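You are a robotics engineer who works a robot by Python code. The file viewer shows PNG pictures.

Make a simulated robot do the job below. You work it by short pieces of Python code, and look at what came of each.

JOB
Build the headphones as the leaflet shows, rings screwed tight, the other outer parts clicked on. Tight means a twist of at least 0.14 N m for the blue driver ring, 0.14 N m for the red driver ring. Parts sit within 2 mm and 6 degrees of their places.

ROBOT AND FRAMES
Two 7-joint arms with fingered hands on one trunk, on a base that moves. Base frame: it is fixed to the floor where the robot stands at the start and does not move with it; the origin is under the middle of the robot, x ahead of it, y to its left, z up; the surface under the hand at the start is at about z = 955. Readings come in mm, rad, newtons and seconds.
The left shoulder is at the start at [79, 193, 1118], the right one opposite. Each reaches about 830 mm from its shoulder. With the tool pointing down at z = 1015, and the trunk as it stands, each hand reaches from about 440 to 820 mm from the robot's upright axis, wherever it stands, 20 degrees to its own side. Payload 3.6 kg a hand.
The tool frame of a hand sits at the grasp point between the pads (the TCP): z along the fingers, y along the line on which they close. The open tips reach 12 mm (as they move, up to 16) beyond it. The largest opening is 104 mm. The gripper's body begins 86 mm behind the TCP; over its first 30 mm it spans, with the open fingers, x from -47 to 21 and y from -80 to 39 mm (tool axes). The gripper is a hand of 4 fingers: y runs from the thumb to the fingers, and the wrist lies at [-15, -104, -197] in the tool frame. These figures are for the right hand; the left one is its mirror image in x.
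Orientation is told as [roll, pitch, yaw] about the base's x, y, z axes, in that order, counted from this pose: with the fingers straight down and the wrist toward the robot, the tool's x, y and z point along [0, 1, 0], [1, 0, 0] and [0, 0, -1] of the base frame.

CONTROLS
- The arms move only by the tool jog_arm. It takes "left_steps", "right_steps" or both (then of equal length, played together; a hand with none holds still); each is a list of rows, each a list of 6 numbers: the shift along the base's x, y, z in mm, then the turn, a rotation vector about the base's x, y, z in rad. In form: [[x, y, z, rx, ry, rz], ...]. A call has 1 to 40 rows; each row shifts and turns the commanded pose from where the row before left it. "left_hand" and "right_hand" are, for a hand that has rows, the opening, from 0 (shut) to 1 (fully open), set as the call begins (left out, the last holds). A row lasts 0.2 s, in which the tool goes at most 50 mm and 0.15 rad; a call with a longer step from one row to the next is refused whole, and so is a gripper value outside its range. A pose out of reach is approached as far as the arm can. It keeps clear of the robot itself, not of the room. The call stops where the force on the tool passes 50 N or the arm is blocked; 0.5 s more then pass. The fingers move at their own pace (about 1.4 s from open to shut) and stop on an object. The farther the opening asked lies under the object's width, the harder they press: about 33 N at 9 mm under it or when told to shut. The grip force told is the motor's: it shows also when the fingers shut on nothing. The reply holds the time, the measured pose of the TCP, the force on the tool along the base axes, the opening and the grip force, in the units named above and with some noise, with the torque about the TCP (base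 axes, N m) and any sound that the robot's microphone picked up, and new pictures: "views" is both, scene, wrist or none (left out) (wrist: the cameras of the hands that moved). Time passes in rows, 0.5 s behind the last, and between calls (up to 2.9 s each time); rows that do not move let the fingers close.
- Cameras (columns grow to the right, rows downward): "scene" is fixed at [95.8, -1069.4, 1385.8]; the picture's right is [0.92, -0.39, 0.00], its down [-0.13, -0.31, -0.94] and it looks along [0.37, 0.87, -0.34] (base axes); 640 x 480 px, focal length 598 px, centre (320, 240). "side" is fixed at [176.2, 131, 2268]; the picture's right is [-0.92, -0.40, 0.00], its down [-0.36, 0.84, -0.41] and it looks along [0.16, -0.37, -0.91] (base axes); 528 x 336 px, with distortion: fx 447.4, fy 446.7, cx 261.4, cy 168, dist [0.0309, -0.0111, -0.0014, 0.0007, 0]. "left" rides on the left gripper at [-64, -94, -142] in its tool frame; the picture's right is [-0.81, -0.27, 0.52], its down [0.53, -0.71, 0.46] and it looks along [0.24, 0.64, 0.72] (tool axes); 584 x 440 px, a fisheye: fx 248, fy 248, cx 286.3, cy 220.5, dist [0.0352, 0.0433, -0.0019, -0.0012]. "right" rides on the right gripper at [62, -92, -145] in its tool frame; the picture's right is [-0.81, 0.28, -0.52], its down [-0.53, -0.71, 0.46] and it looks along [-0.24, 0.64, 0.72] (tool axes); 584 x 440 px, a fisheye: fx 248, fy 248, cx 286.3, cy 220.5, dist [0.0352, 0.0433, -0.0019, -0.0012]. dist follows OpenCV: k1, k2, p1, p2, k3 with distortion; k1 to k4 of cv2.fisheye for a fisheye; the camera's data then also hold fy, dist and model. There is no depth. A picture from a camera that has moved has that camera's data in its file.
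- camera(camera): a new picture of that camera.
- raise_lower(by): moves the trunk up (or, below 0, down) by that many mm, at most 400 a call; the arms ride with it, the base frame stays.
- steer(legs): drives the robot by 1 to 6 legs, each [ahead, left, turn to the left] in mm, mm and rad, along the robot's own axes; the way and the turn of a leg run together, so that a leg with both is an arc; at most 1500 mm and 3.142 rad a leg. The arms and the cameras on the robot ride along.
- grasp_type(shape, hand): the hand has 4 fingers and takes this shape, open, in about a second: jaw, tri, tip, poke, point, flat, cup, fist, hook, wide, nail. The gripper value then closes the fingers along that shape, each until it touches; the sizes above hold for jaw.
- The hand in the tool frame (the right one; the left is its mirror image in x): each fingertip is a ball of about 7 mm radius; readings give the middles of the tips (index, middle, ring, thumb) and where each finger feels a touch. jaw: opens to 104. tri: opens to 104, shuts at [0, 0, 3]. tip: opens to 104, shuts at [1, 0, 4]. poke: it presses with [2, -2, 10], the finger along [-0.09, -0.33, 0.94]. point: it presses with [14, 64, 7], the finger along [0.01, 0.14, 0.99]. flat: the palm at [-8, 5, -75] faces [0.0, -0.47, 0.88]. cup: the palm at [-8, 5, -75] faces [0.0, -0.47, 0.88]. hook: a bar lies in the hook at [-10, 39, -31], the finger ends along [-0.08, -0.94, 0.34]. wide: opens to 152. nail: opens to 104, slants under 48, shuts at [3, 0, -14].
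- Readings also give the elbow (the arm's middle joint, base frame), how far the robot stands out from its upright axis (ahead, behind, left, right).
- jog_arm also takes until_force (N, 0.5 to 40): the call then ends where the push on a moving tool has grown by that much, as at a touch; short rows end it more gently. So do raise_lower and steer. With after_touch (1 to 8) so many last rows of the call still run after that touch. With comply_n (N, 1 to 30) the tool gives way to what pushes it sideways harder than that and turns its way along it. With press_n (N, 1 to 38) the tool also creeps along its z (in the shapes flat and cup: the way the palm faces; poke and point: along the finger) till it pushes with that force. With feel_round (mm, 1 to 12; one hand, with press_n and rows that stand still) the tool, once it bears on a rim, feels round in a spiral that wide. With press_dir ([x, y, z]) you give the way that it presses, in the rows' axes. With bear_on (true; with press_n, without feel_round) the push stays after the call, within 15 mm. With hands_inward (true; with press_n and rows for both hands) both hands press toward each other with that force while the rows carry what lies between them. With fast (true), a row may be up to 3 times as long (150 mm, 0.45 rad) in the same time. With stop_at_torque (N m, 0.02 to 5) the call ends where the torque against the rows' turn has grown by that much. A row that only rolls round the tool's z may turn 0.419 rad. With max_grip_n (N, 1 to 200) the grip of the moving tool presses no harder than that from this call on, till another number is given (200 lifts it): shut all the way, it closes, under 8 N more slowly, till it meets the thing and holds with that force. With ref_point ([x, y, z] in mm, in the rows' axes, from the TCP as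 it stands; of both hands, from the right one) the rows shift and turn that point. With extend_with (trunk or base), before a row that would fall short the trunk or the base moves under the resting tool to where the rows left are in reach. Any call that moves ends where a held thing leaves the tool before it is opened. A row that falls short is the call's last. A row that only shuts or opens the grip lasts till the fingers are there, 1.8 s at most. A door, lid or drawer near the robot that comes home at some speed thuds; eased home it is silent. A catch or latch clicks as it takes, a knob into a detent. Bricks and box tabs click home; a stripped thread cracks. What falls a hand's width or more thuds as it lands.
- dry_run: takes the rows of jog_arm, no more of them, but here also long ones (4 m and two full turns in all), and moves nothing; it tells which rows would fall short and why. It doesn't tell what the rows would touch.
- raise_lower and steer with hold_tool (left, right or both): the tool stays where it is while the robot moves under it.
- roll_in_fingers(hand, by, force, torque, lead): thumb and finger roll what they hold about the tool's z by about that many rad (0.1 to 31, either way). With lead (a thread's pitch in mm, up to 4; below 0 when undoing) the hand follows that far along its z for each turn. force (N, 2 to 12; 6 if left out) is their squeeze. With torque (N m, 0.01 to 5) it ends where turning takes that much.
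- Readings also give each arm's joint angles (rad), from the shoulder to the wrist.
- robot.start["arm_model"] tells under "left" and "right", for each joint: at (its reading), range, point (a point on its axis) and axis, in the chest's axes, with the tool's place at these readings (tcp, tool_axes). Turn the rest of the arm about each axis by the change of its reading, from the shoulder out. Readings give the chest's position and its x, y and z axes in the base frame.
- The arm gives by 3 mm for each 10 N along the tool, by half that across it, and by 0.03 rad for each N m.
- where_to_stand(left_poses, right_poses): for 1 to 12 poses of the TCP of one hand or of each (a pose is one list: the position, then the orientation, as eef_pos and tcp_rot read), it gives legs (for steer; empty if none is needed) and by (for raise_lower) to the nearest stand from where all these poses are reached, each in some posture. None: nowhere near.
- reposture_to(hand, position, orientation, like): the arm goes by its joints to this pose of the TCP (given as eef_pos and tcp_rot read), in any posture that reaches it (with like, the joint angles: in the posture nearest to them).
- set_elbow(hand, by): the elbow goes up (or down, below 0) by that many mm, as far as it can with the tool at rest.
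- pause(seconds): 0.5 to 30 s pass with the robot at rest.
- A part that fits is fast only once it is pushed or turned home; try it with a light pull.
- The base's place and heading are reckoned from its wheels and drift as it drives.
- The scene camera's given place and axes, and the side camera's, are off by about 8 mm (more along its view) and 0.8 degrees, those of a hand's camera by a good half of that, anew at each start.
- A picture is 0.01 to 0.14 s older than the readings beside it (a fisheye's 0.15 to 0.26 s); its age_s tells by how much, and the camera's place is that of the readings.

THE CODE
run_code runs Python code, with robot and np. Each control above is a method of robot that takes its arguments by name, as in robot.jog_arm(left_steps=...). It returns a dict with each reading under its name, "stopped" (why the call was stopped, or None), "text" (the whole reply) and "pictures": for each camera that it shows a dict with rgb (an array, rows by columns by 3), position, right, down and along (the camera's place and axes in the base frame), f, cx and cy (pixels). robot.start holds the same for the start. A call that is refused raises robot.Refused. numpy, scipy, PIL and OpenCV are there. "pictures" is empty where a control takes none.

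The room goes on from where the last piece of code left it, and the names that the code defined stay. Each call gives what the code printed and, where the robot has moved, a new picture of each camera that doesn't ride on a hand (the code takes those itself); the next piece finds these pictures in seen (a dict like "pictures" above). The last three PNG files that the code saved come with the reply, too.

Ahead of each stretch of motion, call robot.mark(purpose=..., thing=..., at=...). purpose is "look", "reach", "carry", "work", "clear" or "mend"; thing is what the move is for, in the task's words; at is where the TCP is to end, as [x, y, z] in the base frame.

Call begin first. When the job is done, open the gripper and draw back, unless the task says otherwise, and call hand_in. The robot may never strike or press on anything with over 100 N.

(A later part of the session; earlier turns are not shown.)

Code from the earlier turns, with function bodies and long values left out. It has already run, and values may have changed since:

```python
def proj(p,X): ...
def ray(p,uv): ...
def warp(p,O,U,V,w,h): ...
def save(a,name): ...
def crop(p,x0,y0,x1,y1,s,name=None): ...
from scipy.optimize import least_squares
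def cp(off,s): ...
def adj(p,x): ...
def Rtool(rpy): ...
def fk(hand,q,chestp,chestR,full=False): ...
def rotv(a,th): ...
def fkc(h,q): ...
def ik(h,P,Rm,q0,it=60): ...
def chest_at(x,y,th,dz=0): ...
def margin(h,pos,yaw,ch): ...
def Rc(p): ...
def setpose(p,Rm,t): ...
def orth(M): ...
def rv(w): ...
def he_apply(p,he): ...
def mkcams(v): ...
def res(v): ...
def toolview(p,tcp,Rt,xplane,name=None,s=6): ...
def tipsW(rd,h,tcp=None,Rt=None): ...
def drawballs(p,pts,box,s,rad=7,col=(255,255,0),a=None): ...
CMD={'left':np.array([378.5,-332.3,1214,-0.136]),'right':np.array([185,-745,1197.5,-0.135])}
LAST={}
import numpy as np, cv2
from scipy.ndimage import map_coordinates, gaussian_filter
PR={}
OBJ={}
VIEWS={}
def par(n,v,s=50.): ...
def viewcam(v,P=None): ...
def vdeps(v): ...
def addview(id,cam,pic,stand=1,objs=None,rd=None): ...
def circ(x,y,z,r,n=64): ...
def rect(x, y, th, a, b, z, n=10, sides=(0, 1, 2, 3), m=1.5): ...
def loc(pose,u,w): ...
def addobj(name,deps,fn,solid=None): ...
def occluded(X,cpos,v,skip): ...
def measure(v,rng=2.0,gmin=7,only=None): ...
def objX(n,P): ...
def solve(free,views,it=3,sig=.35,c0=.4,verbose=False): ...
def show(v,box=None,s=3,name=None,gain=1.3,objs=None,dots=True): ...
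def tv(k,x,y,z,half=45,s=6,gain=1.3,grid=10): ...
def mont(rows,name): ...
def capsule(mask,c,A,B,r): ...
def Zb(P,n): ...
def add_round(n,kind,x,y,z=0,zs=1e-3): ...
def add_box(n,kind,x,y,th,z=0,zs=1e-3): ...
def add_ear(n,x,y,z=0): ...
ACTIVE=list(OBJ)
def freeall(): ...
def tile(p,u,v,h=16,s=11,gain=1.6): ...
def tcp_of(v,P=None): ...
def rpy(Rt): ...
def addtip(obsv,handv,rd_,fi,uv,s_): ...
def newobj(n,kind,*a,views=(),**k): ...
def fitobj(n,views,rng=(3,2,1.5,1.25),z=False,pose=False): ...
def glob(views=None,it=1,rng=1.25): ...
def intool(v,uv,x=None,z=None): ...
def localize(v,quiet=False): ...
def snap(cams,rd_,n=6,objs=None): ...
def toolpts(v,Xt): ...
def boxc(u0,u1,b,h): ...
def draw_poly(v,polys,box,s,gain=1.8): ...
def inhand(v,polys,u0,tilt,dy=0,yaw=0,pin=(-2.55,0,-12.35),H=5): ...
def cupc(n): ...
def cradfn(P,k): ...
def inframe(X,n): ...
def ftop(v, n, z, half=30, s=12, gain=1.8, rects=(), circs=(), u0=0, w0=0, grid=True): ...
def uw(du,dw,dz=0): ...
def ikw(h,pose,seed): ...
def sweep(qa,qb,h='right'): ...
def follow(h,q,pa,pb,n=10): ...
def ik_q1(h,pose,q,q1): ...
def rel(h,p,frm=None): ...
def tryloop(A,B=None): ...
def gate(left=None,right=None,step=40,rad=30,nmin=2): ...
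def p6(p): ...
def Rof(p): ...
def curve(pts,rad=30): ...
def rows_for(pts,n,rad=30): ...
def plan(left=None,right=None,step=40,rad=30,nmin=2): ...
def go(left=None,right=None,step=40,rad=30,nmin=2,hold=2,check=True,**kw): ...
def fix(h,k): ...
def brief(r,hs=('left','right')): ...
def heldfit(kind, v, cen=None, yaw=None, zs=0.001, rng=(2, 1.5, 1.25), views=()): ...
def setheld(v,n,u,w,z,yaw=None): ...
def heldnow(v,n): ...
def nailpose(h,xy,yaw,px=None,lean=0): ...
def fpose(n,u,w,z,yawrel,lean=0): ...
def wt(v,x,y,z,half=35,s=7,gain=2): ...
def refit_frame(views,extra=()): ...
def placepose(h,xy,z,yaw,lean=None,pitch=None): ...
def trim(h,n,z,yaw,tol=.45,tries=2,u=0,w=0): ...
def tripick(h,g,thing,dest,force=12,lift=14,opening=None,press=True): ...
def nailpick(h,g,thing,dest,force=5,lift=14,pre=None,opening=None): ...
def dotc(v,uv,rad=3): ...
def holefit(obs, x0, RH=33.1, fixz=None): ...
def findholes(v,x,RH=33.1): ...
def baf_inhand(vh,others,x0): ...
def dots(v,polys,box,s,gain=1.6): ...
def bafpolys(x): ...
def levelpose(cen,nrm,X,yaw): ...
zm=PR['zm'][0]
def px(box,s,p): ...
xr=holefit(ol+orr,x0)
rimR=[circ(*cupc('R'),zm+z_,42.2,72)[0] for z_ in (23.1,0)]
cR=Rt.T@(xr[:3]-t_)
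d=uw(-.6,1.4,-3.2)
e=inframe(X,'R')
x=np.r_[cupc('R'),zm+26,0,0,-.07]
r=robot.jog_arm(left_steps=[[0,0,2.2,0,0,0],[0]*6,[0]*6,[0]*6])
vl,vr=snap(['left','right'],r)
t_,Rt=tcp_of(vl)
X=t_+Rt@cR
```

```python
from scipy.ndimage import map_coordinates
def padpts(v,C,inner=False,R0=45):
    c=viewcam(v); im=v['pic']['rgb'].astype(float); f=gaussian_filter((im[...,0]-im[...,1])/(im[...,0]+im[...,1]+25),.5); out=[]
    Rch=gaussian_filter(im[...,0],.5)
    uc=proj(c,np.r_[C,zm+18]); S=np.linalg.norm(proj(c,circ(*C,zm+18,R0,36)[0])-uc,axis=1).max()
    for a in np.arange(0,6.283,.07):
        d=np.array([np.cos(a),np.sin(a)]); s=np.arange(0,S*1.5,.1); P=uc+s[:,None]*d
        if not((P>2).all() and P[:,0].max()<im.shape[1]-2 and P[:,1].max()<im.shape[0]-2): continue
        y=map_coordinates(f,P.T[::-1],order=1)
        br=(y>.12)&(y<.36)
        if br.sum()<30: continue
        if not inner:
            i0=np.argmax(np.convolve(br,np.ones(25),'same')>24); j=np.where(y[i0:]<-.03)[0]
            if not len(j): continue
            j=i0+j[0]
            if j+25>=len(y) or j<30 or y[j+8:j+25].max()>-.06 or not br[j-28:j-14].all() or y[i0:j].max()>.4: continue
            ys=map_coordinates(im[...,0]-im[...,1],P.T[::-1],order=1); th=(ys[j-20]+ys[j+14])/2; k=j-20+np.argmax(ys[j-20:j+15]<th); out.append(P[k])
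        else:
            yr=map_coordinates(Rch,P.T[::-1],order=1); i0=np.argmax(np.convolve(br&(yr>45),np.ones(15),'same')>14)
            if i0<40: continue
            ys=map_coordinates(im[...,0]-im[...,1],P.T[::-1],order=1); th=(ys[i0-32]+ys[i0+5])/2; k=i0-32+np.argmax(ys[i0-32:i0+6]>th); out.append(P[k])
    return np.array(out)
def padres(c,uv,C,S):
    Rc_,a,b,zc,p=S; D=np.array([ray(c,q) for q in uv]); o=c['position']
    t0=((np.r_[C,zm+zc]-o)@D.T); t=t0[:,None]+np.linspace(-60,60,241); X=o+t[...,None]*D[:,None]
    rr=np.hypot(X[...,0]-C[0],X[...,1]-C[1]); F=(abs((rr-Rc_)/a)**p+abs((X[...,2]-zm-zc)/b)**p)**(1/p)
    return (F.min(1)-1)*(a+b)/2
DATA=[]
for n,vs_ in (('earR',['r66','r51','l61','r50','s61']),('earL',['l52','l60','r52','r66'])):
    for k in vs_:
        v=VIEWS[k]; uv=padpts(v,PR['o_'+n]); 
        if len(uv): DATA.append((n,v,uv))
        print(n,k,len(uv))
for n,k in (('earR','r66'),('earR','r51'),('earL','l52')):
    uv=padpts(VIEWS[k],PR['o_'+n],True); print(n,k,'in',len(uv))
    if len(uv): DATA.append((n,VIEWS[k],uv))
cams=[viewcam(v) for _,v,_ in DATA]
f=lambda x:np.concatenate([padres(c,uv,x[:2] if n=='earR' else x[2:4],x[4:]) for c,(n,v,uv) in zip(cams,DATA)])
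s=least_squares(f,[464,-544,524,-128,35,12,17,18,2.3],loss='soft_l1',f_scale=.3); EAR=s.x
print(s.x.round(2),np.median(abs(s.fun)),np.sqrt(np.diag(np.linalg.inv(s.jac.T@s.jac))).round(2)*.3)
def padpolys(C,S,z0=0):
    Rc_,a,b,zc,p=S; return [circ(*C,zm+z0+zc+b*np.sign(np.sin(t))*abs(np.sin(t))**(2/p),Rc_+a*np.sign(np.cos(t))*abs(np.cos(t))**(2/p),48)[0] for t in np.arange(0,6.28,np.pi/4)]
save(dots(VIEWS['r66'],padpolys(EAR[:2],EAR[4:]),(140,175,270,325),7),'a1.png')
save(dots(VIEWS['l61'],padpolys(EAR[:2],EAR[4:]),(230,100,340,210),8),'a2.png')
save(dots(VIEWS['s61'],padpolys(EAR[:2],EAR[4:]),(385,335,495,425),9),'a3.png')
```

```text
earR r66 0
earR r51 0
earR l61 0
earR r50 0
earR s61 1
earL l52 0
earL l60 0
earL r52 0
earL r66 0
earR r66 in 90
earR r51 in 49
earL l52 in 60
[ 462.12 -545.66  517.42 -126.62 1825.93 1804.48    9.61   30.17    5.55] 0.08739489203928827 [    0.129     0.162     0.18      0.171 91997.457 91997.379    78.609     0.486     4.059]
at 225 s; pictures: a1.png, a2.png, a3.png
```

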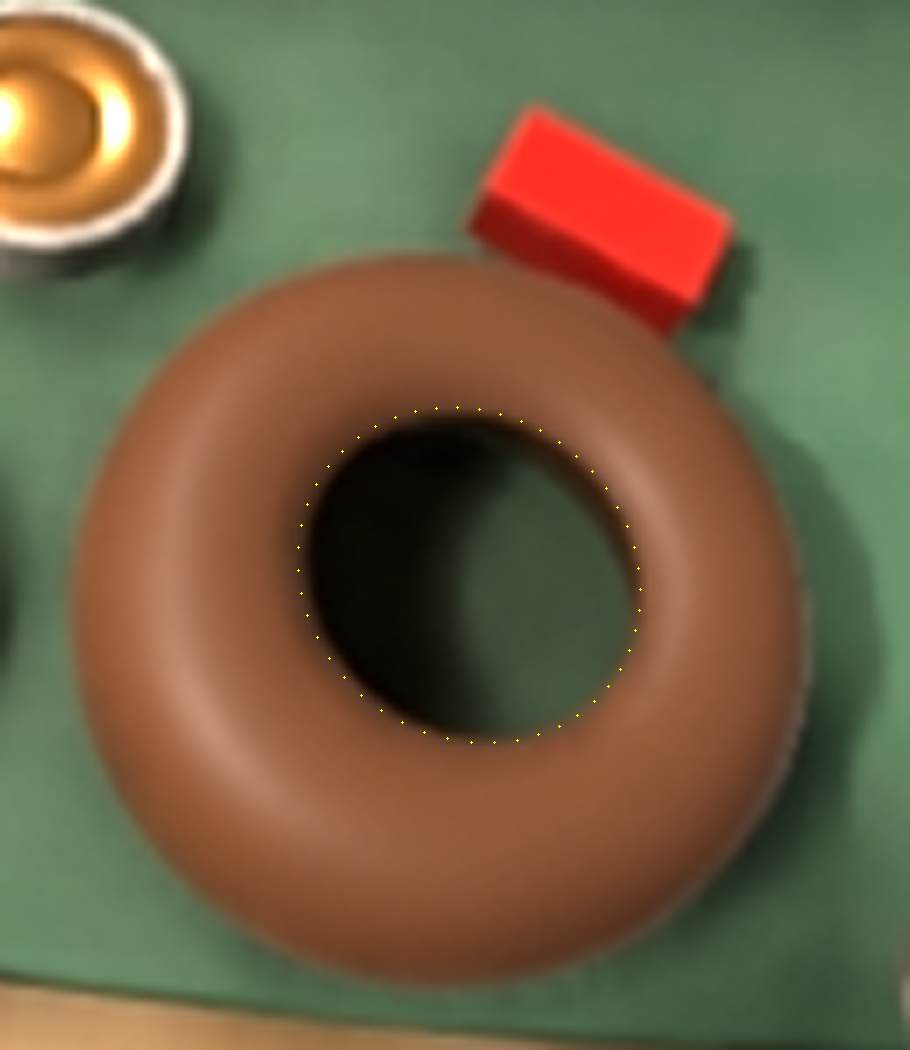

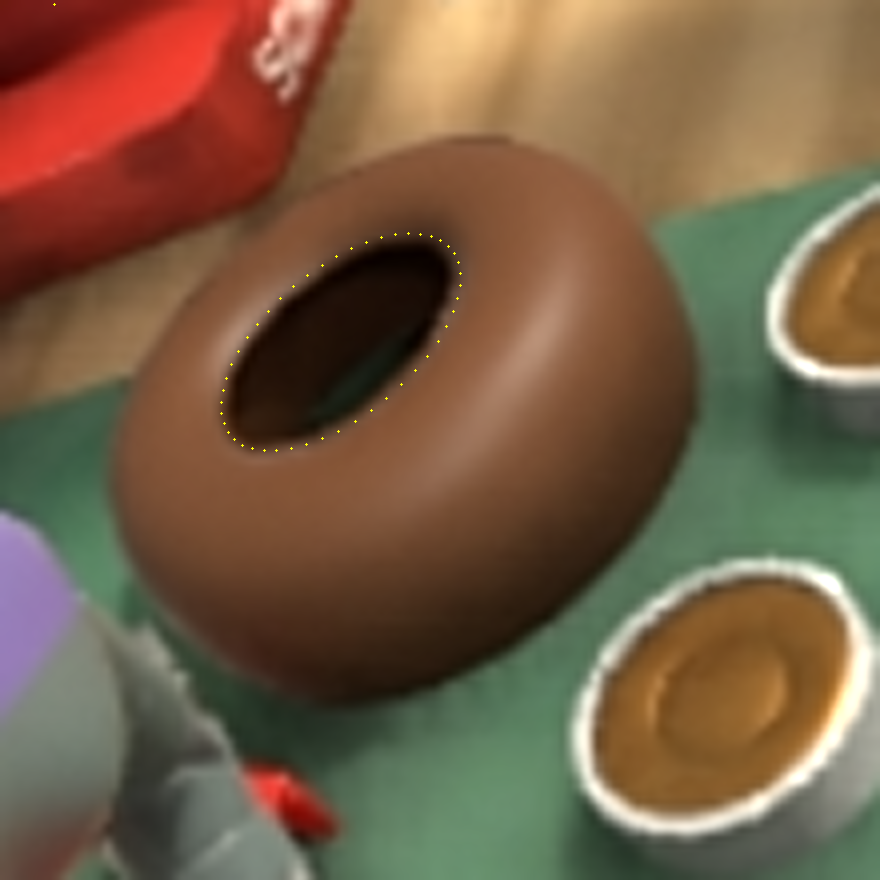

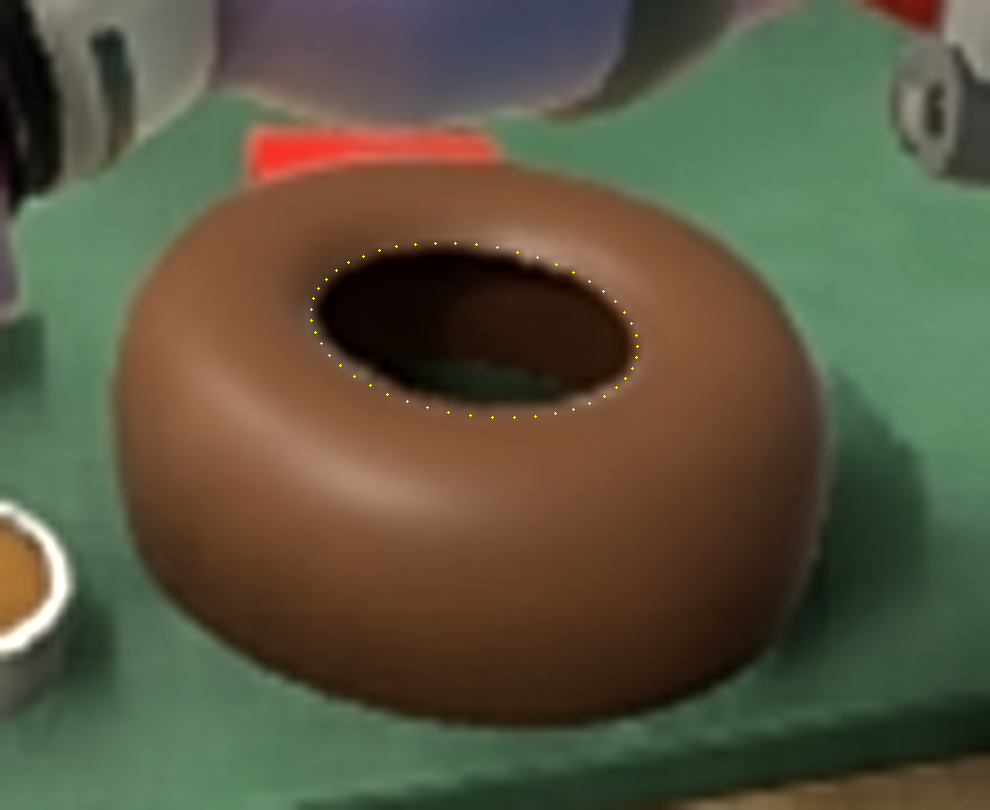

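```python
def padout(v,C,z0=0):
    c=viewcam(v); im=v['pic']['rgb'].astype(float); D=gaussian_filter(im[...,0]-im[...,1],.4); f=D/gaussian_filter(im[...,0]+im[...,1]+25,.4); out=[]
    uc=proj(c,np.r_[C,zm+z0+18]); S=np.linalg.norm(proj(c,circ(*C,zm+z0+18,45,36)[0])-uc,axis=1).max()
    for a in np.arange(0,6.283,.07):
        d=np.array([np.cos(a),np.sin(a)]); s=np.arange(0,S*1.4,.1); P=uc+s[:,None]*d
        if not((P>2).all() and P[:,0].max()<im.shape[1]-2 and P[:,1].max()<im.shape[0]-2): continue
        y=map_coordinates(f,P.T[::-1],order=1); br=(y>.1)&(y<.36); ok=np.convolve(br,np.ones(25),'same')>24
        if not ok.any(): continue
        i0=np.argmax(ok&(s>S*.45)); j=np.where(y[i0:]<0)[0]
        if not len(j) or i0==0: continue
        j=i0+j[0]
        if j+30>=len(y) or y[j+15:j+30].max()>-.04 or y[j-45:j-25].min()<.08 or y[i0:j].max()>.4: continue
        ys=map_coordinates(D,P.T[::-1],order=1); th=(ys[j-25]+ys[j+20])/2; k=j-25+np.argmax(ys[j-25:j+21]<th); out.append(P[k])
    return np.array(out)
CE={'earR':EAR[:2].copy(),'earL':EAR[2:4].copy()}
DATA=[]
for n,vs_ in (('earR',['r66','r51','l61','r50','s61']),('earL',['l52','l60','r52','r66'])):
    for k in vs_:
        v=VIEWS[k]; uv=padout(v,CE[n]); 
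        if len(uv): DATA.append((n,v,uv))
        print(n,k,len(uv))
cams=[viewcam(v) for _,v,_ in DATA]
def padres2(c,uv,C,S,z0=0):
    Ro,a,b1,b2,zc,p=S; D=np.array([ray(c,q) for q in uv]); o=c['position']
    t0=((np.r_[C,zm+z0+zc]-o)@D.T); t=t0[:,None]+np.linspace(-60,60,241); X=o+t[...,None]*D[:,None]
    rr=np.clip(np.hypot(X[...,0]-C[0],X[...,1]-C[1])-(Ro-a),0,None); dz=X[...,2]-zm-z0-zc
    F=(abs(rr/a)**p+abs(dz/np.where(dz>0,b1,b2))**p)**(1/p)
    return (F.min(1)-1)*15
f=lambda x:np.r_[np.concatenate([padres2(c,uv,x[:2] if n=='earR' else x[2:4],x[4:]) for c,(n,v,uv) in zip(cams,DATA)]),(x[5]-14)*.1,(x[9]-2.3)*.5]
s=least_squares(f,[*EAR[:4],47,13,17,18,18,2.3],loss='soft_l1',f_scale=.3); EAR2=s.x
print(s.x.round(2),np.median(abs(s.fun)),np.sqrt(np.diag(np.linalg.inv(s.jac.T@s.jac))).round(2)*.3)
def padpolys(C,S,z0=0):
    Ro,a,b1,b2,zc,p=S; return [circ(*C,zm+z0+zc+(b1 if t>0 else b2)*np.sign(np.sin(t))*abs(np.sin(t))**(2/p),Ro-a+a*abs(np.cos(t))**(2/p),48)[0] for t in np.arange(-2,3)*np.pi/4]
save(dots(VIEWS['r66'],padpolys(EAR2[:2],EAR2[4:]),(140,175,270,325),7),'a1.png')
save(dots(VIEWS['l61'],padpolys(EAR2[:2],EAR2[4:]),(230,100,340,210),8),'a2.png')
save(dots(VIEWS['s61'],padpolys(EAR2[:2],EAR2[4:]),(385,335,495,425),9),'a3.png')
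```

```text
earR r66 80
earR r51 45
earR l61 50
earR r50 45
earR s61 78
earL l52 49
earL l60 46
earL r52 52
earL r66 18
[ 462.41 -545.54  517.91 -126.36   47.32   78.16   27.53   22.58   12.79    3.82] 0.03749414056976319 [ 0.168  0.183  0.201  0.213  0.225 18.762  2.637  3.15   1.248  0.477]
at 225 s; pictures: a1.png, a2.png, a3.png
```

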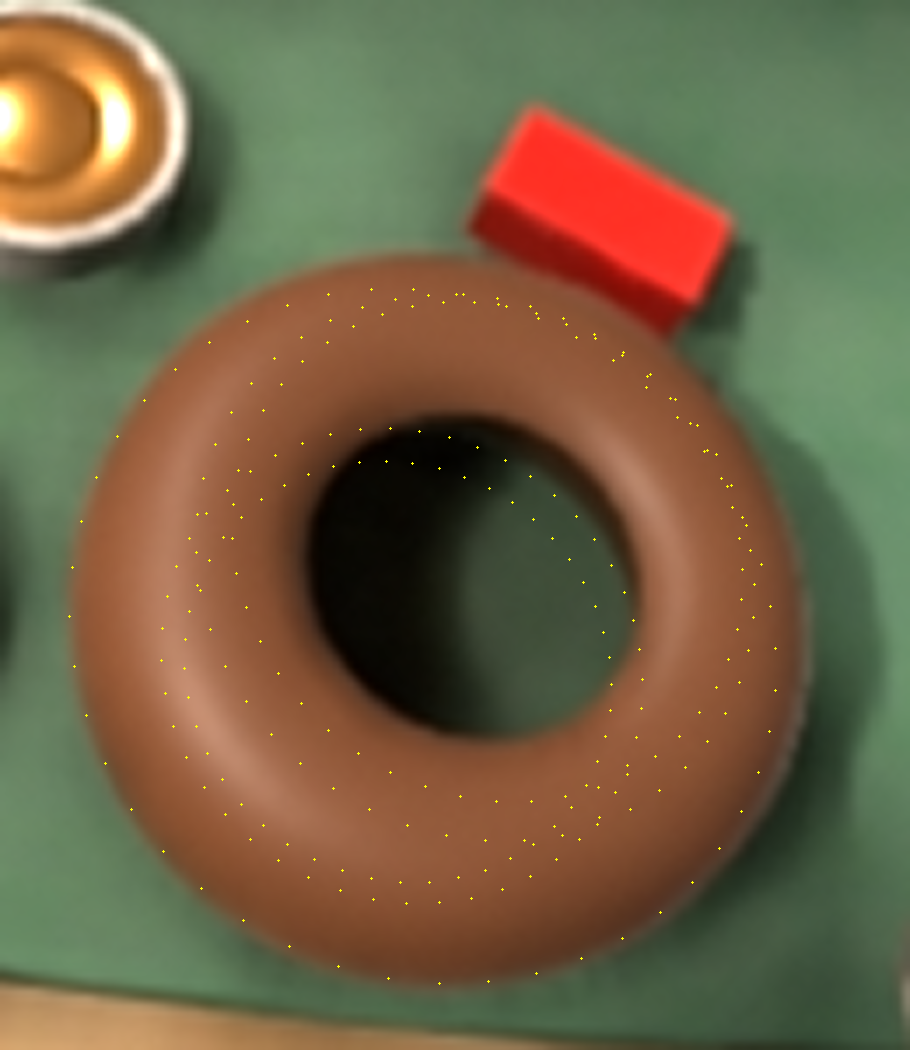

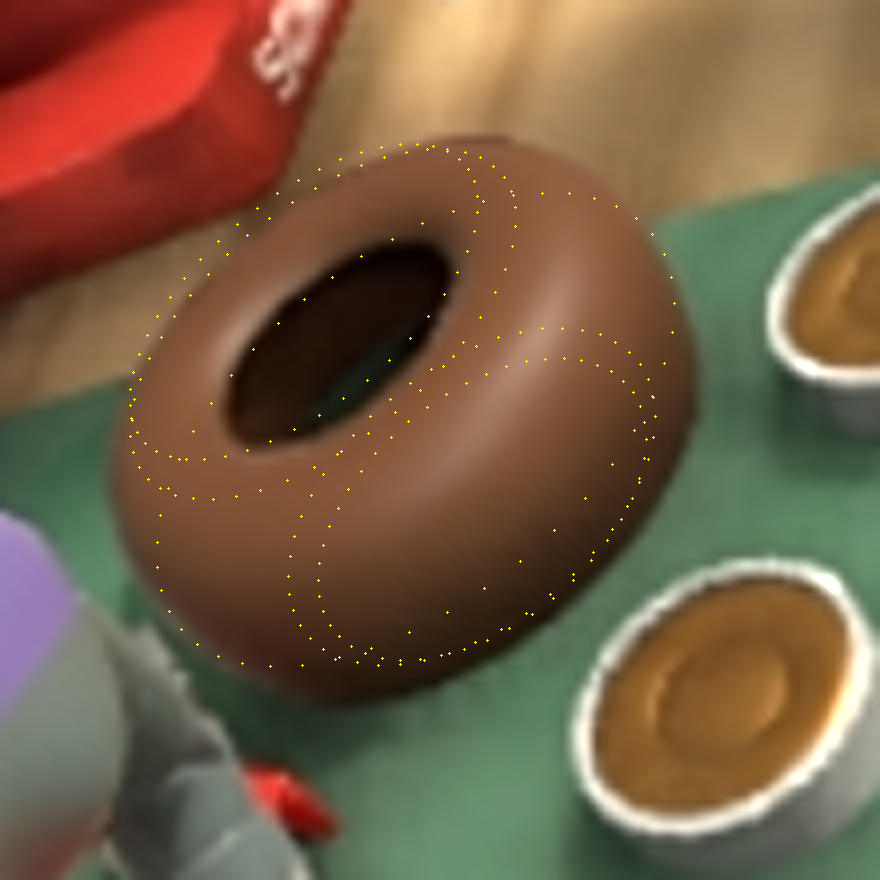

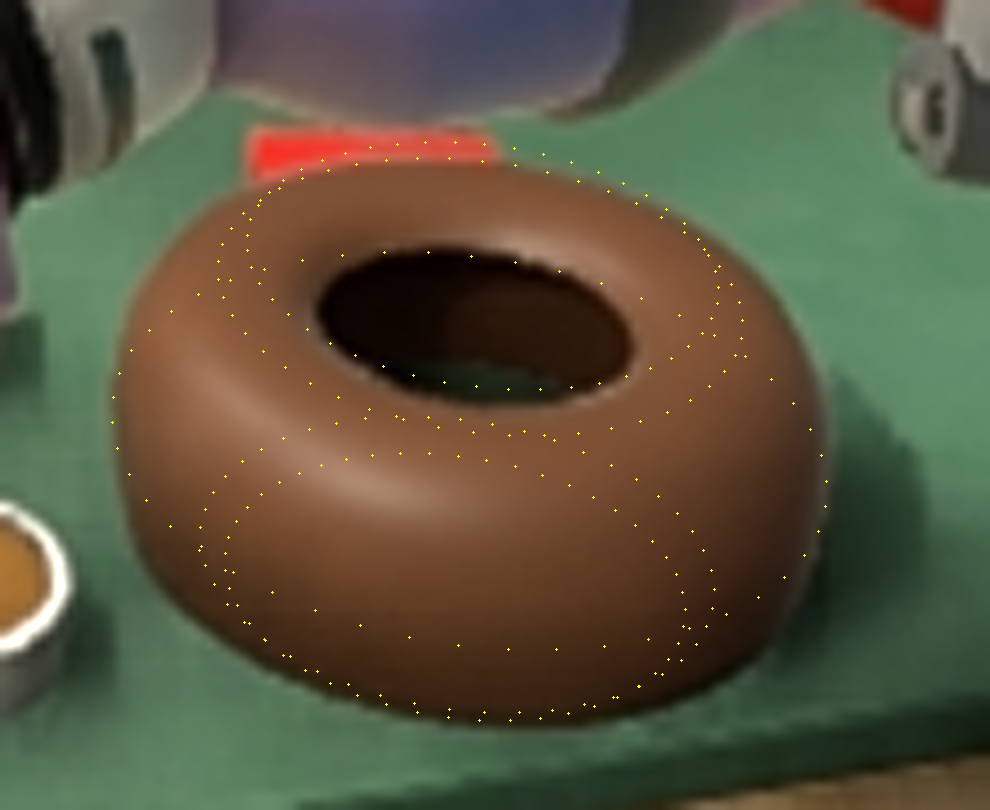

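```python
PR['o_earR']=EAR2[:2].copy(); PR['o_earL']=EAR2[2:4].copy()
fitobj('clipR',[VIEWS['r51'],VIEWS['r66'],VIEWS['r60']]); fitobj('clipB',[VIEWS['l52'],VIEWS['l59'],VIEWS['l60']])
oR,oB_=PR['o_clipR'],PR['o_clipB']
CMD['left']=np.r_[tcp_of(vl)[0]+[0,0,-1.3],-1.1,0.014,-0.013]; fix('right',vr)
hl=p6([*oB_[:2],zm+48,oB_[2]-np.pi/2]); hr=p6([*oR[:2],zm+50,oR[2]])
wl=[CMD['left']+[2,1,18,0,0,0],p6([470,-362,zm+66,-.9]),hl]; wr=[p6([503,-540,zm+76,.45]),hr]
print(gate(left=wl,right=wr,step=36))
robot.mark(purpose="reach",thing="red clip",at=[*map(float,oR[:2]),zm+14.])
r=robot.grasp_type(shape='tri',hand='right')
robot.mark(purpose="clear",thing="red baffle",at=[float(x) for x in hl[:3]])
r=robot.jog_arm(left_steps=[[0,0,-1.3,0,0,0],[0]*6,[0]*6],left_hand=.48); brief(r,['left'])
robot.mark(purpose="reach",thing="blue clip and red clip",at=[float(x) for x in hl[:3]])
r=go(left=wl,right=wr,step=36,right_hand=.48,max_grip_n=12)
r=robot.grasp_type(shape='tri',hand='left'); LAST['r']=r; brief(r)
vl,vr,vs=snap(['left','right','scene'],r)
crop(vr['pic'],0,0,584,440,2,'a_right.png'); crop(vl['pic'],0,0,584,440,2,'a_left.png')
```

```text
clipR [ 490.355 -479.551   -0.449] z [-0.] sd [0.071 0.056 0.005] n 104 med 0.08
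clipB [ 643.678 -297.819    1.179] z [-0.] sd [0.071 0.111 0.006] n 171 med 0.17
True
t 226.6 
  left [417.7, -387.3, 990.1] [0.016, -0.016, -1.101] F [0.41, -0.37, 1.56] M [0.08, 0.02, 0.02] w 50.1 g 0.1 tips [-2.2, 30.4, -12.8] [-0.3, -31.8, -12.1] touch [None, None, None, [3.9, -26.9, -3.4]]
t 230.9 
  left [642.7, -296.2, 1017.2] [0.0, -0.001, -0.398] F [0.03, -0.41, 0.12] M [0.0, 0.03, -0.02] w 49.8 g 0.1 tips [-1.2, 32.0, -12.8] [-1.1, -33.2, -12.9] touch None
  right [489.8, -479.4, 1017.1] [0.011, 0.0, -0.447] F [-0.27, -0.24, 0.3] M [-0.01, -0.04, -0.02] w 49.4 g 0.2 tips [7.8, 31.9, 4.6] [0.2, -32.5, 2.6] touch None
t 231.8 
  left [642.7, -295.9, 1016.8] [0.0, -0.001, -0.398] F [1.0, -0.1, 0.1] M [-0.02, 0.0, -0.01] w 95.3 g 0.0 tips [-7.1, 56.9, 2.6] [-1.0, -58.4, 2.0] touch None
  right [489.9, -479.2, 1017.2] [0.01, 0.0, -0.443] F [0.1, 0.4, 0.8] M [0.0, 0.01, 0.04] w 49.4 g 0.0 tips [7.8, 31.9, 4.6] [0.2, -32.5, 2.6] touch None
l67 tcp [ 642.61 -295.74 1016.17] [ 0.001 -0.001 -0.397] n 496 med 0.18 corr [0.  1.2 0.1] sd [0.06 0.05 0.06]
r67 tcp [ 489.77 -479.9  1015.82] [ 0.009 -0.    -0.445] n 616 med 0.13 corr [ 0.  -0.5 -0.6] sd [0.07 0.06 0.06]
at 236 s; pictures: scene, side, a_right.png, a_left.png
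```

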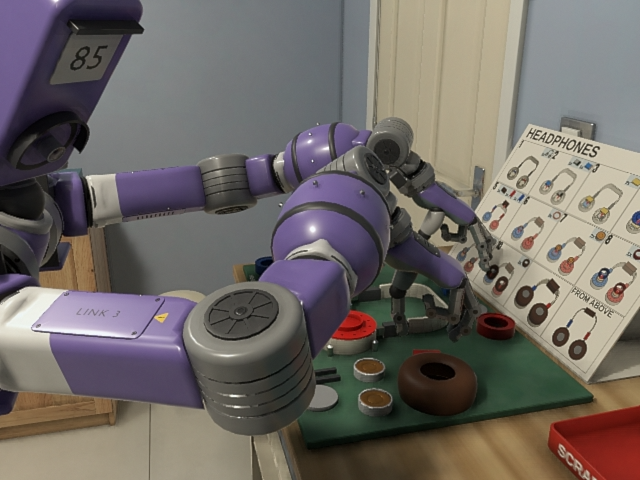

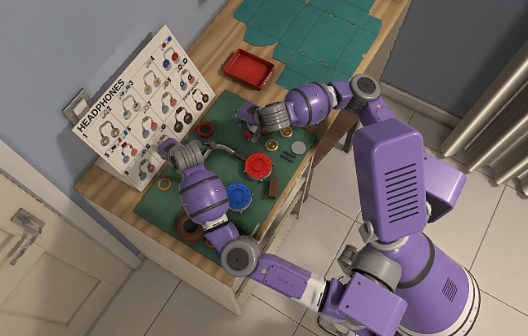

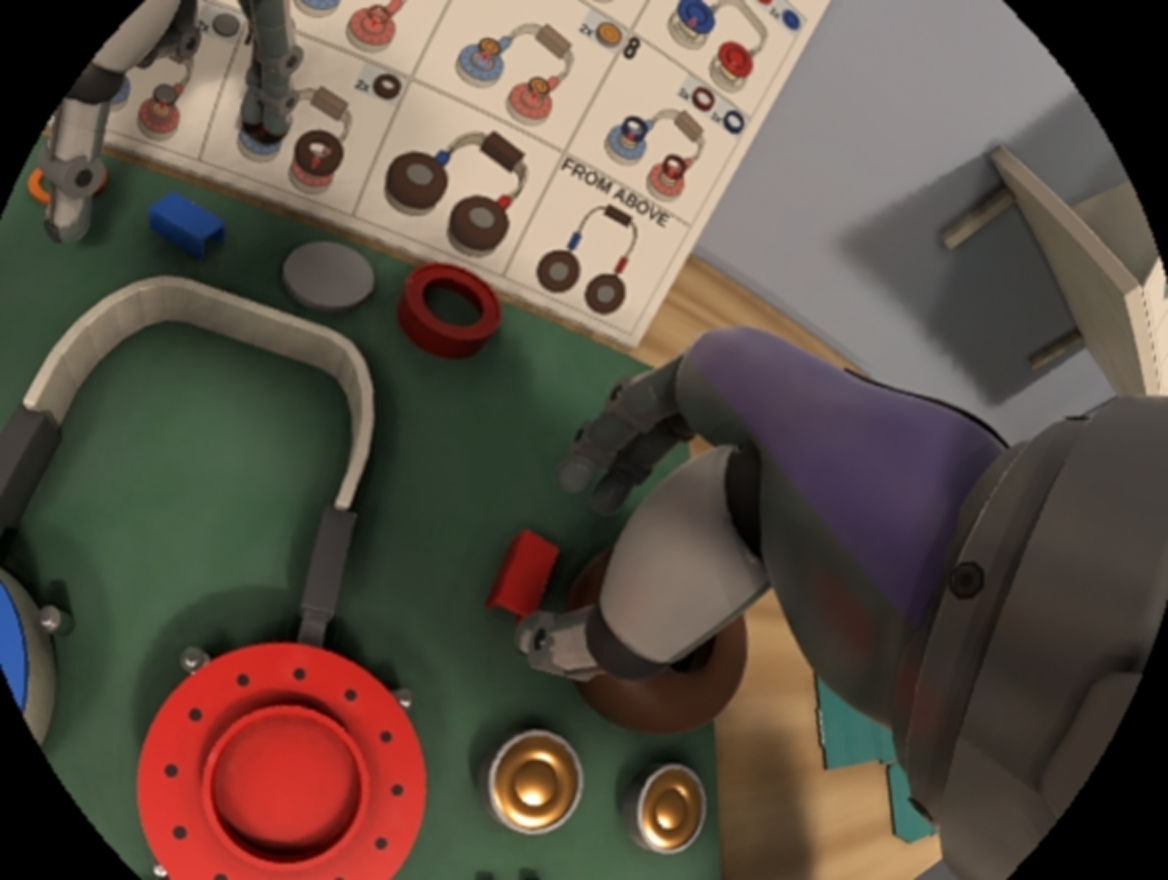

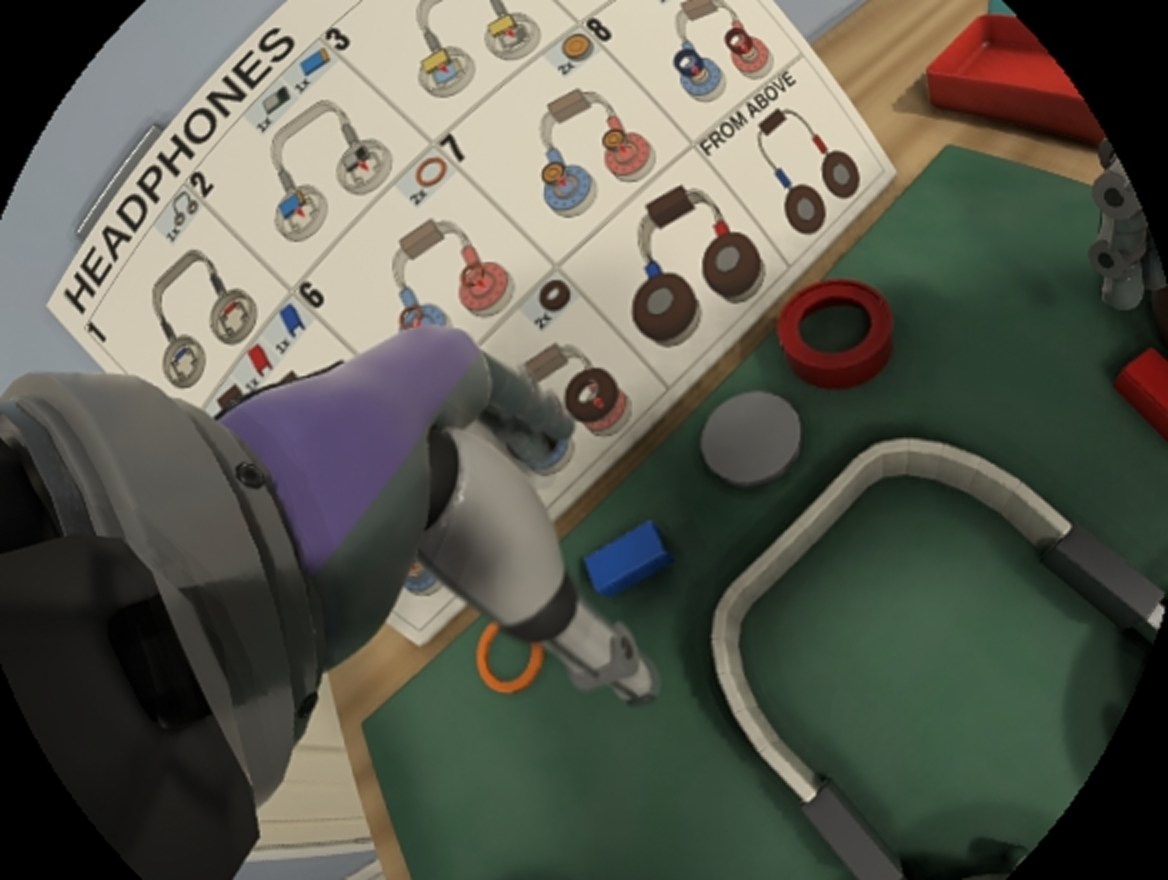

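```python
fitobj('clipR',[vr,VIEWS['r66'],VIEWS['r51']]); fitobj('clipB',[vl,vr,VIEWS['l52']])
oR,oB_=PR['o_clipR'].copy(),PR['o_clipB'].copy()
fix('left',vl); fix('right',vr)
def tippose(xy,z,yaw,roll=0,pitch=0,pt=(0,0,3.4)):
    g=p6([0,0,0,yaw,roll,pitch]); g[:3]=np.r_[xy,zm+z]-Rof(g)@np.array(pt,float); return g
gl=tippose(oB_[:2],8.8,oB_[2]-np.pi/2,0,-.05); gr=tippose(oR[:2],10.3,oR[2],-.09,-.02)
print(gl,gr)
robot.mark(purpose="reach",thing="blue clip and red clip",at=[float(x) for x in gl[:3]])
r=go(left=[gl+[0,0,2,0,0,0]],right=[gr+[0,0,2,0,0,0]],step=7,left_hand=.27,max_grip_n=12,until_force=4,hold=2)
vl,vr=snap(['left','right'],r)
print(gl[:3]-tcp_of(vl)[0],gr[:3]-tcp_of(vr)[0])
crop(vr['pic'],220,200,380,350,6,'a_right.png'); crop(vl['pic'],220,200,380,350,6,'a_left.png')
```

```text
clipR [ 490.333 -479.514   -0.448] z [-0.] sd [0.077 0.054 0.004] n 119 med 0.15
clipB [ 643.351 -298.282    1.182] z [-0.] sd [0.066 0.102 0.006] n 164 med 0.11
[ 643.194 -298.218  979.514   -0.388    0.      -0.05 ] [ 490.404 -479.209  981.004   -0.448   -0.09    -0.02 ]
t 238.7 
  left [644.8, -299.8, 981.6] [0.002, -0.053, -0.386] F [-0.22, 0.31, 0.14] M [-0.01, -0.02, 0.03] w 28.2 g 0.1 tips [-7.8, 20.5, 4.2] [-0.3, -21.8, 3.5] touch None
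  right [490.8, -477.3, 984.9] [-0.083, -0.014, -0.454] F [-0.05, 0.29, -0.08] M [0.0, -0.02, 0.02] w 49.4 g 0.1 tips [7.8, 31.9, 4.6] [0.2, -32.5, 2.6] touch None
l68 tcp [ 644.45 -298.88  981.36] [ 0.003 -0.053 -0.385] n 464 med 0.2 corr [0.9 0.9 0.2] sd [0.05 0.05 0.06]
r68 tcp [ 490.79 -478.88  983.66] [-0.084 -0.014 -0.452] n 522 med 0.16 corr [-0.4  0.8 -0.3] sd [0.06 0.05 0.05]
[-1.256  0.662 -1.842] [-0.387 -0.331 -2.653]
at 239 s; pictures: scene, side, a_right.png, a_left.png
```

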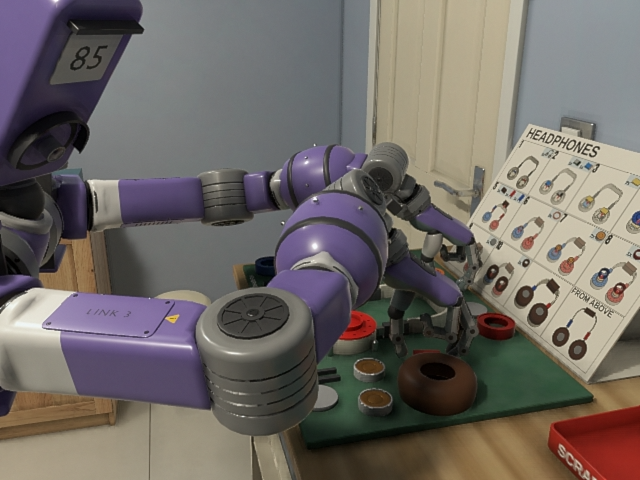

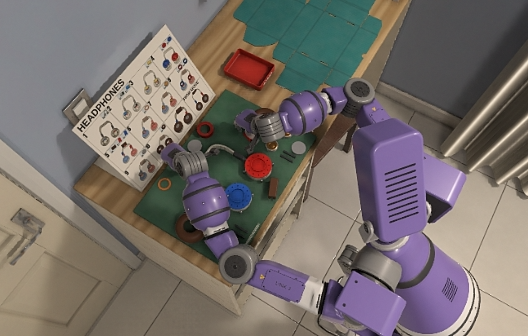

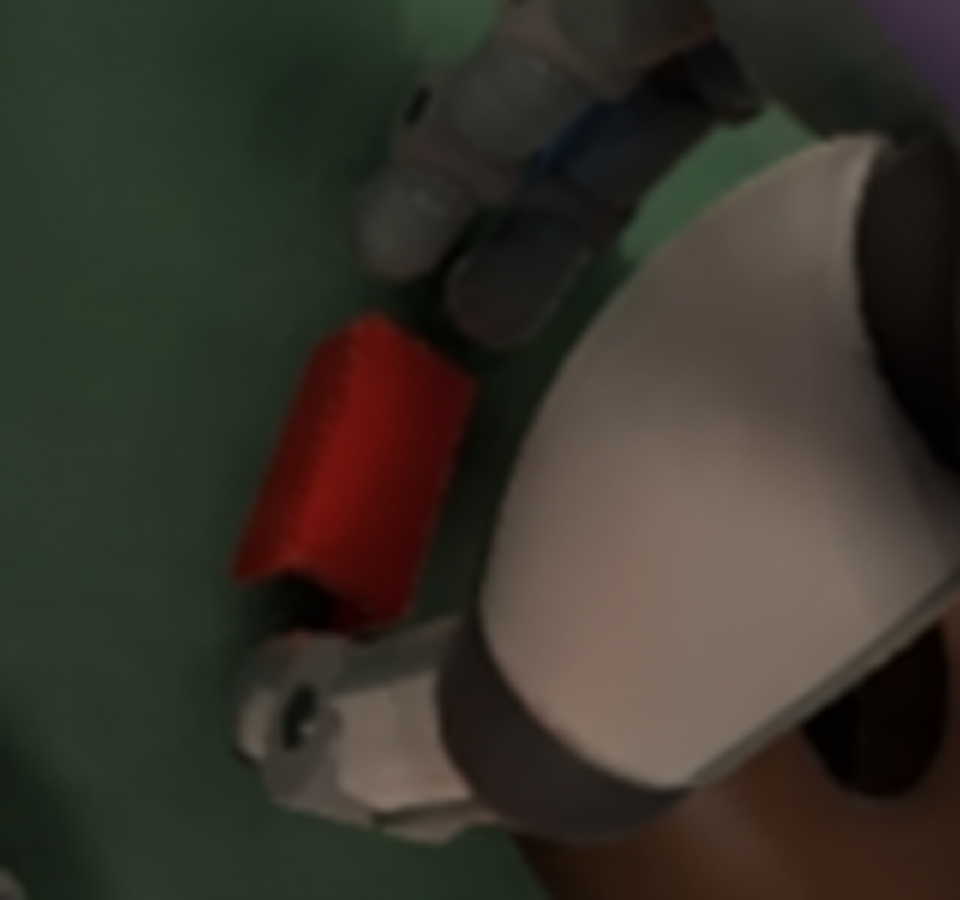

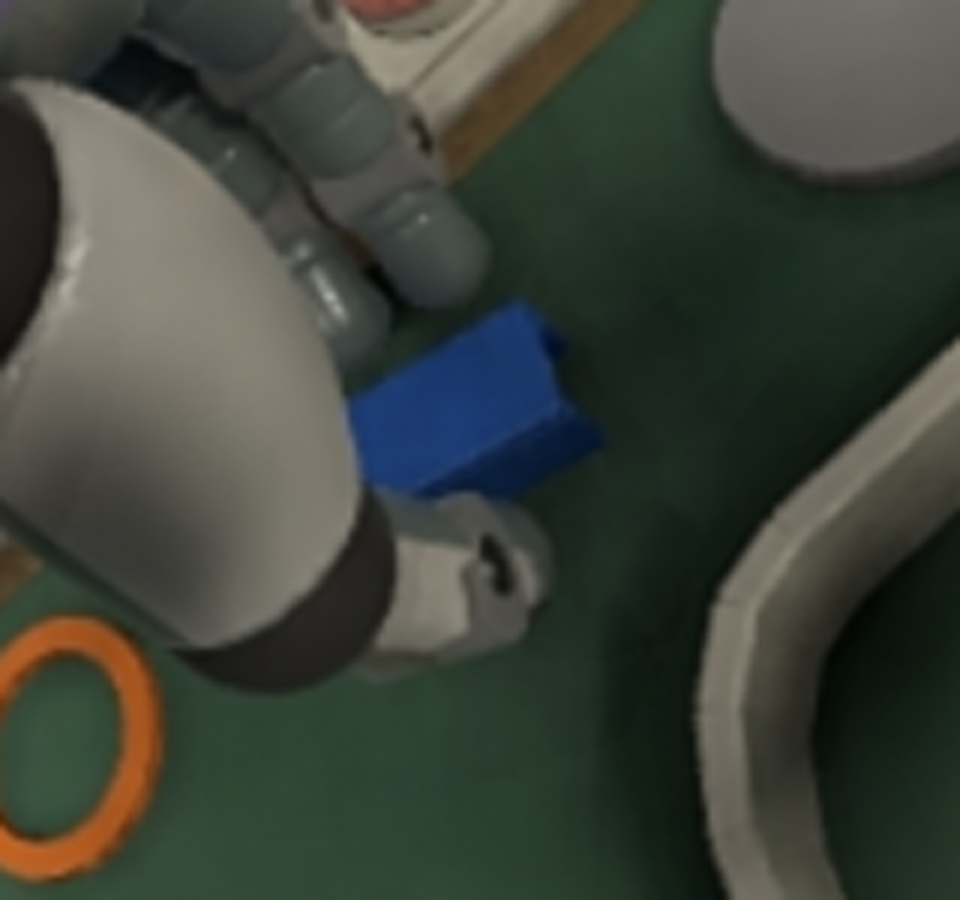

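```python
dl=gl[:3]-tcp_of(vl)[0]+[.3,-.1,0]; dr=gr[:3]-tcp_of(vr)[0]
r=robot.jog_arm(left_steps=[[*map(float,dl),0,0,0]],right_steps=[[*map(float,dr),0,0,0]],until_force=4); brief(r)
r=robot.jog_arm(left_steps=[[0]*6]*2,right_steps=[[0]*6]*2,left_hand=0,right_hand=0,max_grip_n=10); brief(r); LAST['r']=r
for n in ('clipR','clipB'): ACTIVE.remove(n)
vl,vr=snap(['left','right'],r)
print(r['left_fingertips'],r['right_fingertips'])
crop(vr['pic'],220,200,380,350,6,'a_right.png'); crop(vl['pic'],220,200,380,350,6,'a_left.png')
```

```text
t 239.4 
  left [643.7, -299.0, 980.2] [0.002, -0.053, -0.386] F [0.3, -0.4, 0.5] M [-0.02, 0.03, -0.02] w 28.2 g 0.1 tips [-7.8, 20.5, 4.2] [0.0, -21.2, 2.8] touch [None, None, None, [-3.8, -23.8, 11.9]]
  right [491.0, -478.2, 981.8] [-0.084, -0.013, -0.452] F [-0.1, 1.2, -0.6] M [-0.02, 0.01, 0.02] w 49.4 g 0.1 tips [7.8, 31.9, 4.6] [0.2, -32.5, 2.6] touch None
t 241.3 
  left [643.7, -298.9, 979.8] [0.001, -0.05, -0.384] F [0.09, -0.08, 0.3] M [-0.02, -0.02, 0.01] w 16.4 g 9.7 tips [-8.2, 15.6, 2.6] [-1.1, -14.0, 1.9] touch [[-8.7, 10.1, 3.5], [8.7, 9.6, 3.1], None, [-0.2, -8.2, 3.1]]
  right [491.1, -478.3, 981.9] [-0.084, -0.013, -0.452] F [0.09, 0.02, -0.04] M [-0.01, 0.0, 0.01] w 30.1 g 10.0 tips [9.5, 21.0, 3.5] [0.0, -25.8, 3.4] touch [[7.7, 17.1, 4.0], [-8.0, 16.3, 2.8], None, [0.0, -19.2, 2.6]]
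l69 tcp [ 643.43 -298.42  979.88] [ 0.002 -0.053 -0.385] n 431 med 0.21 corr [-0.3  1.5 -0.7] sd [0.05 0.06 0.06]
r69 tcp [ 489.6  -478.79  981.43] [-0.084 -0.013 -0.452] n 451 med 0.16 corr [ 0.5  1.1 -0.7] sd [0.06 0.05 0.05]
[[-8.2, 15.6, 2.6], [9.2, 13.8, 4.2], [24.5, -5.7, -62.7], [-1.1, -14.0, 1.9]] [[9.5, 21.0, 3.5], [-8.5, 20.4, 3.2], [-25.4, -5.9, -62.4], [0.0, -25.8, 3.4]]
at 241 s; pictures: scene, side, a_right.png, a_left.png
```

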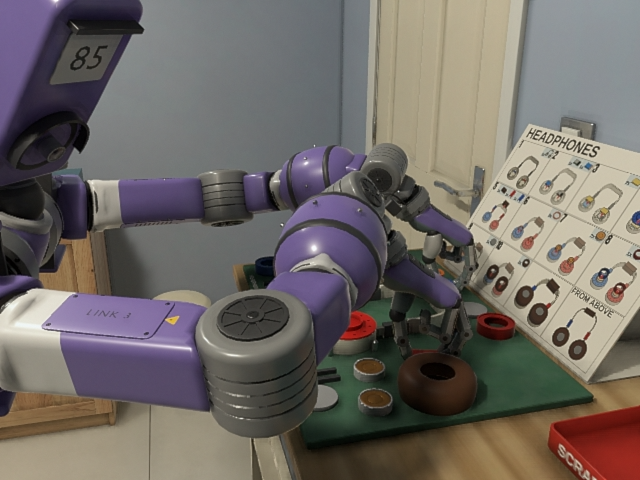

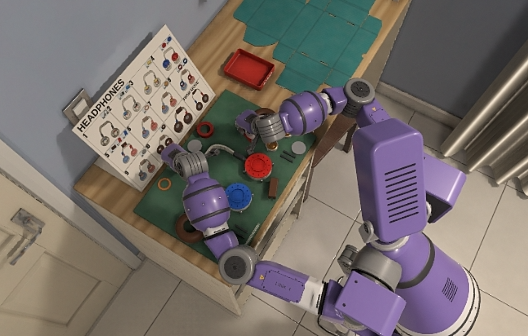

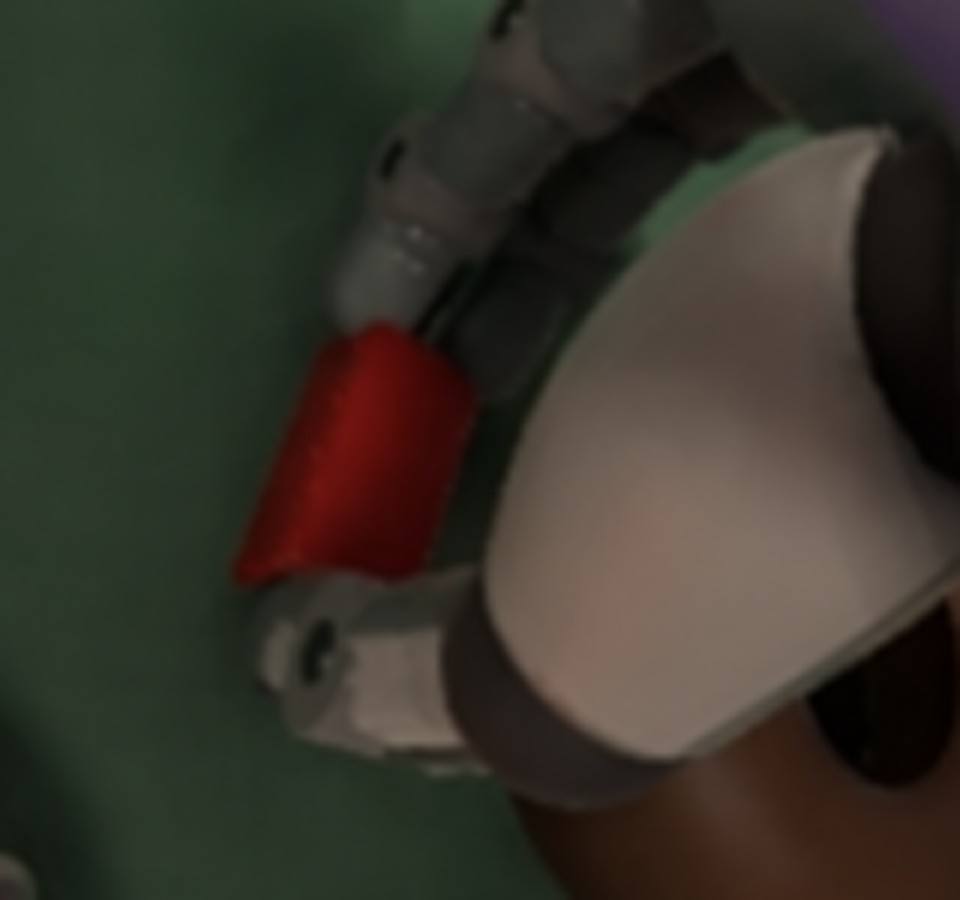

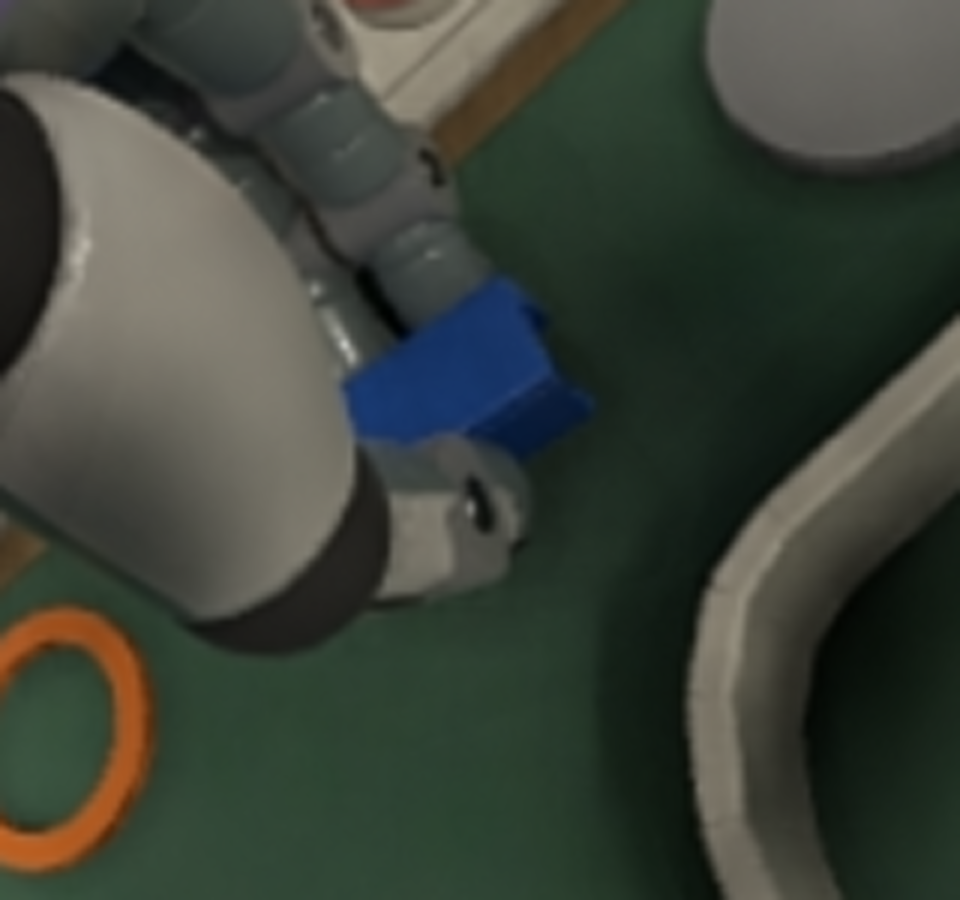

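```python
V=[VIEWS[k] for k in ('r67','l67','r68','l68','r69','l69')]
refit_frame(V)
for n in 'R':
    x=np.r_[cupc(n),zm+26,0,0,-.07]; o=sum([findholes(v,x) for v in V if v['cam']=='right'],[]); x=holefit(o,x); print(n,inframe(x,n),x[2]-zm)
t_,Rt=tcp_of(vl); heldfit('clip',vl,Rt.T@(np.r_[oB_[:2]+[.8,-.3],zm]-t_),np.pi/2-.06,views=[vr])
t_,Rt=tcp_of(vr); heldfit('clip',vr,Rt.T@(np.r_[oR[:2]+[-1.5,.7],zm]-t_),0)
sl=PR['S_sl']
a=ftop(VIEWS['r67'],'R',sl[3],30,14,2.5,rects=[(sl[0],0,sl[1],sl[2])],u0=sl[0]); b=ftop(VIEWS['l67'],'R',sl[3],30,14,2.5,rects=[(sl[0],0,sl[1],sl[2])],u0=sl[0])
save(np.hstack([a,b]),'a1.png')
a=ftop(VIEWS['r69'],'B',sl[3],30,14,2.5,rects=[(sl[0],0,sl[1],sl[2])],u0=sl[0]); b=ftop(VIEWS['l69'],'B',sl[3],30,14,2.5,rects=[(sl[0],0,sl[1],sl[2])],u0=sl[0])
save(np.hstack([a,b]),'a2.png')
save(np.clip(crop(VIEWS['r51']['pic'],20,20,140,150,8)*1.8,0,255).astype(np.uint8),'a3.png')
```

```text
n 3002 median |r| 0.159
frame [ 422.82  -328.203   -0.141] moved [ 0.179 -0.277 -0.   ] [0.041 0.076 0.001]
r67 [ 489.87 -480.03 1015.75]
l67 [ 642.71 -295.88 1016.11]
r68 [ 490.83 -478.89  983.68]
l68 [ 644.53 -299.03  981.31]
r69 [ 489.63 -478.83  981.44]
l69 [ 643.54 -298.58  979.83]
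holes 4 fit [ 414.246 -387.417  994.475    0.022   -0.002   -0.085] sd [0.333 0.247 4.223 0.1   0.079 0.014] rms px 0.03
R [-0.19  0.26] 27.15673317044866
held_l69 [ 645.428 -299.089    1.246] z [0.] sd [0.137 0.144 0.012] n 65 med 0.25
in hand [ 0.21  1.29 12.59] 1.6298982305049434
held_r69 [ 488.909 -478.637   -0.469] z [0.] sd [44.568 22.661  0.011] n 23 med 0.19
in hand [ 1.03 -0.91 14.07] -0.016332208076910215
at 241 s; pictures: a1.png, a2.png, a3.png
```

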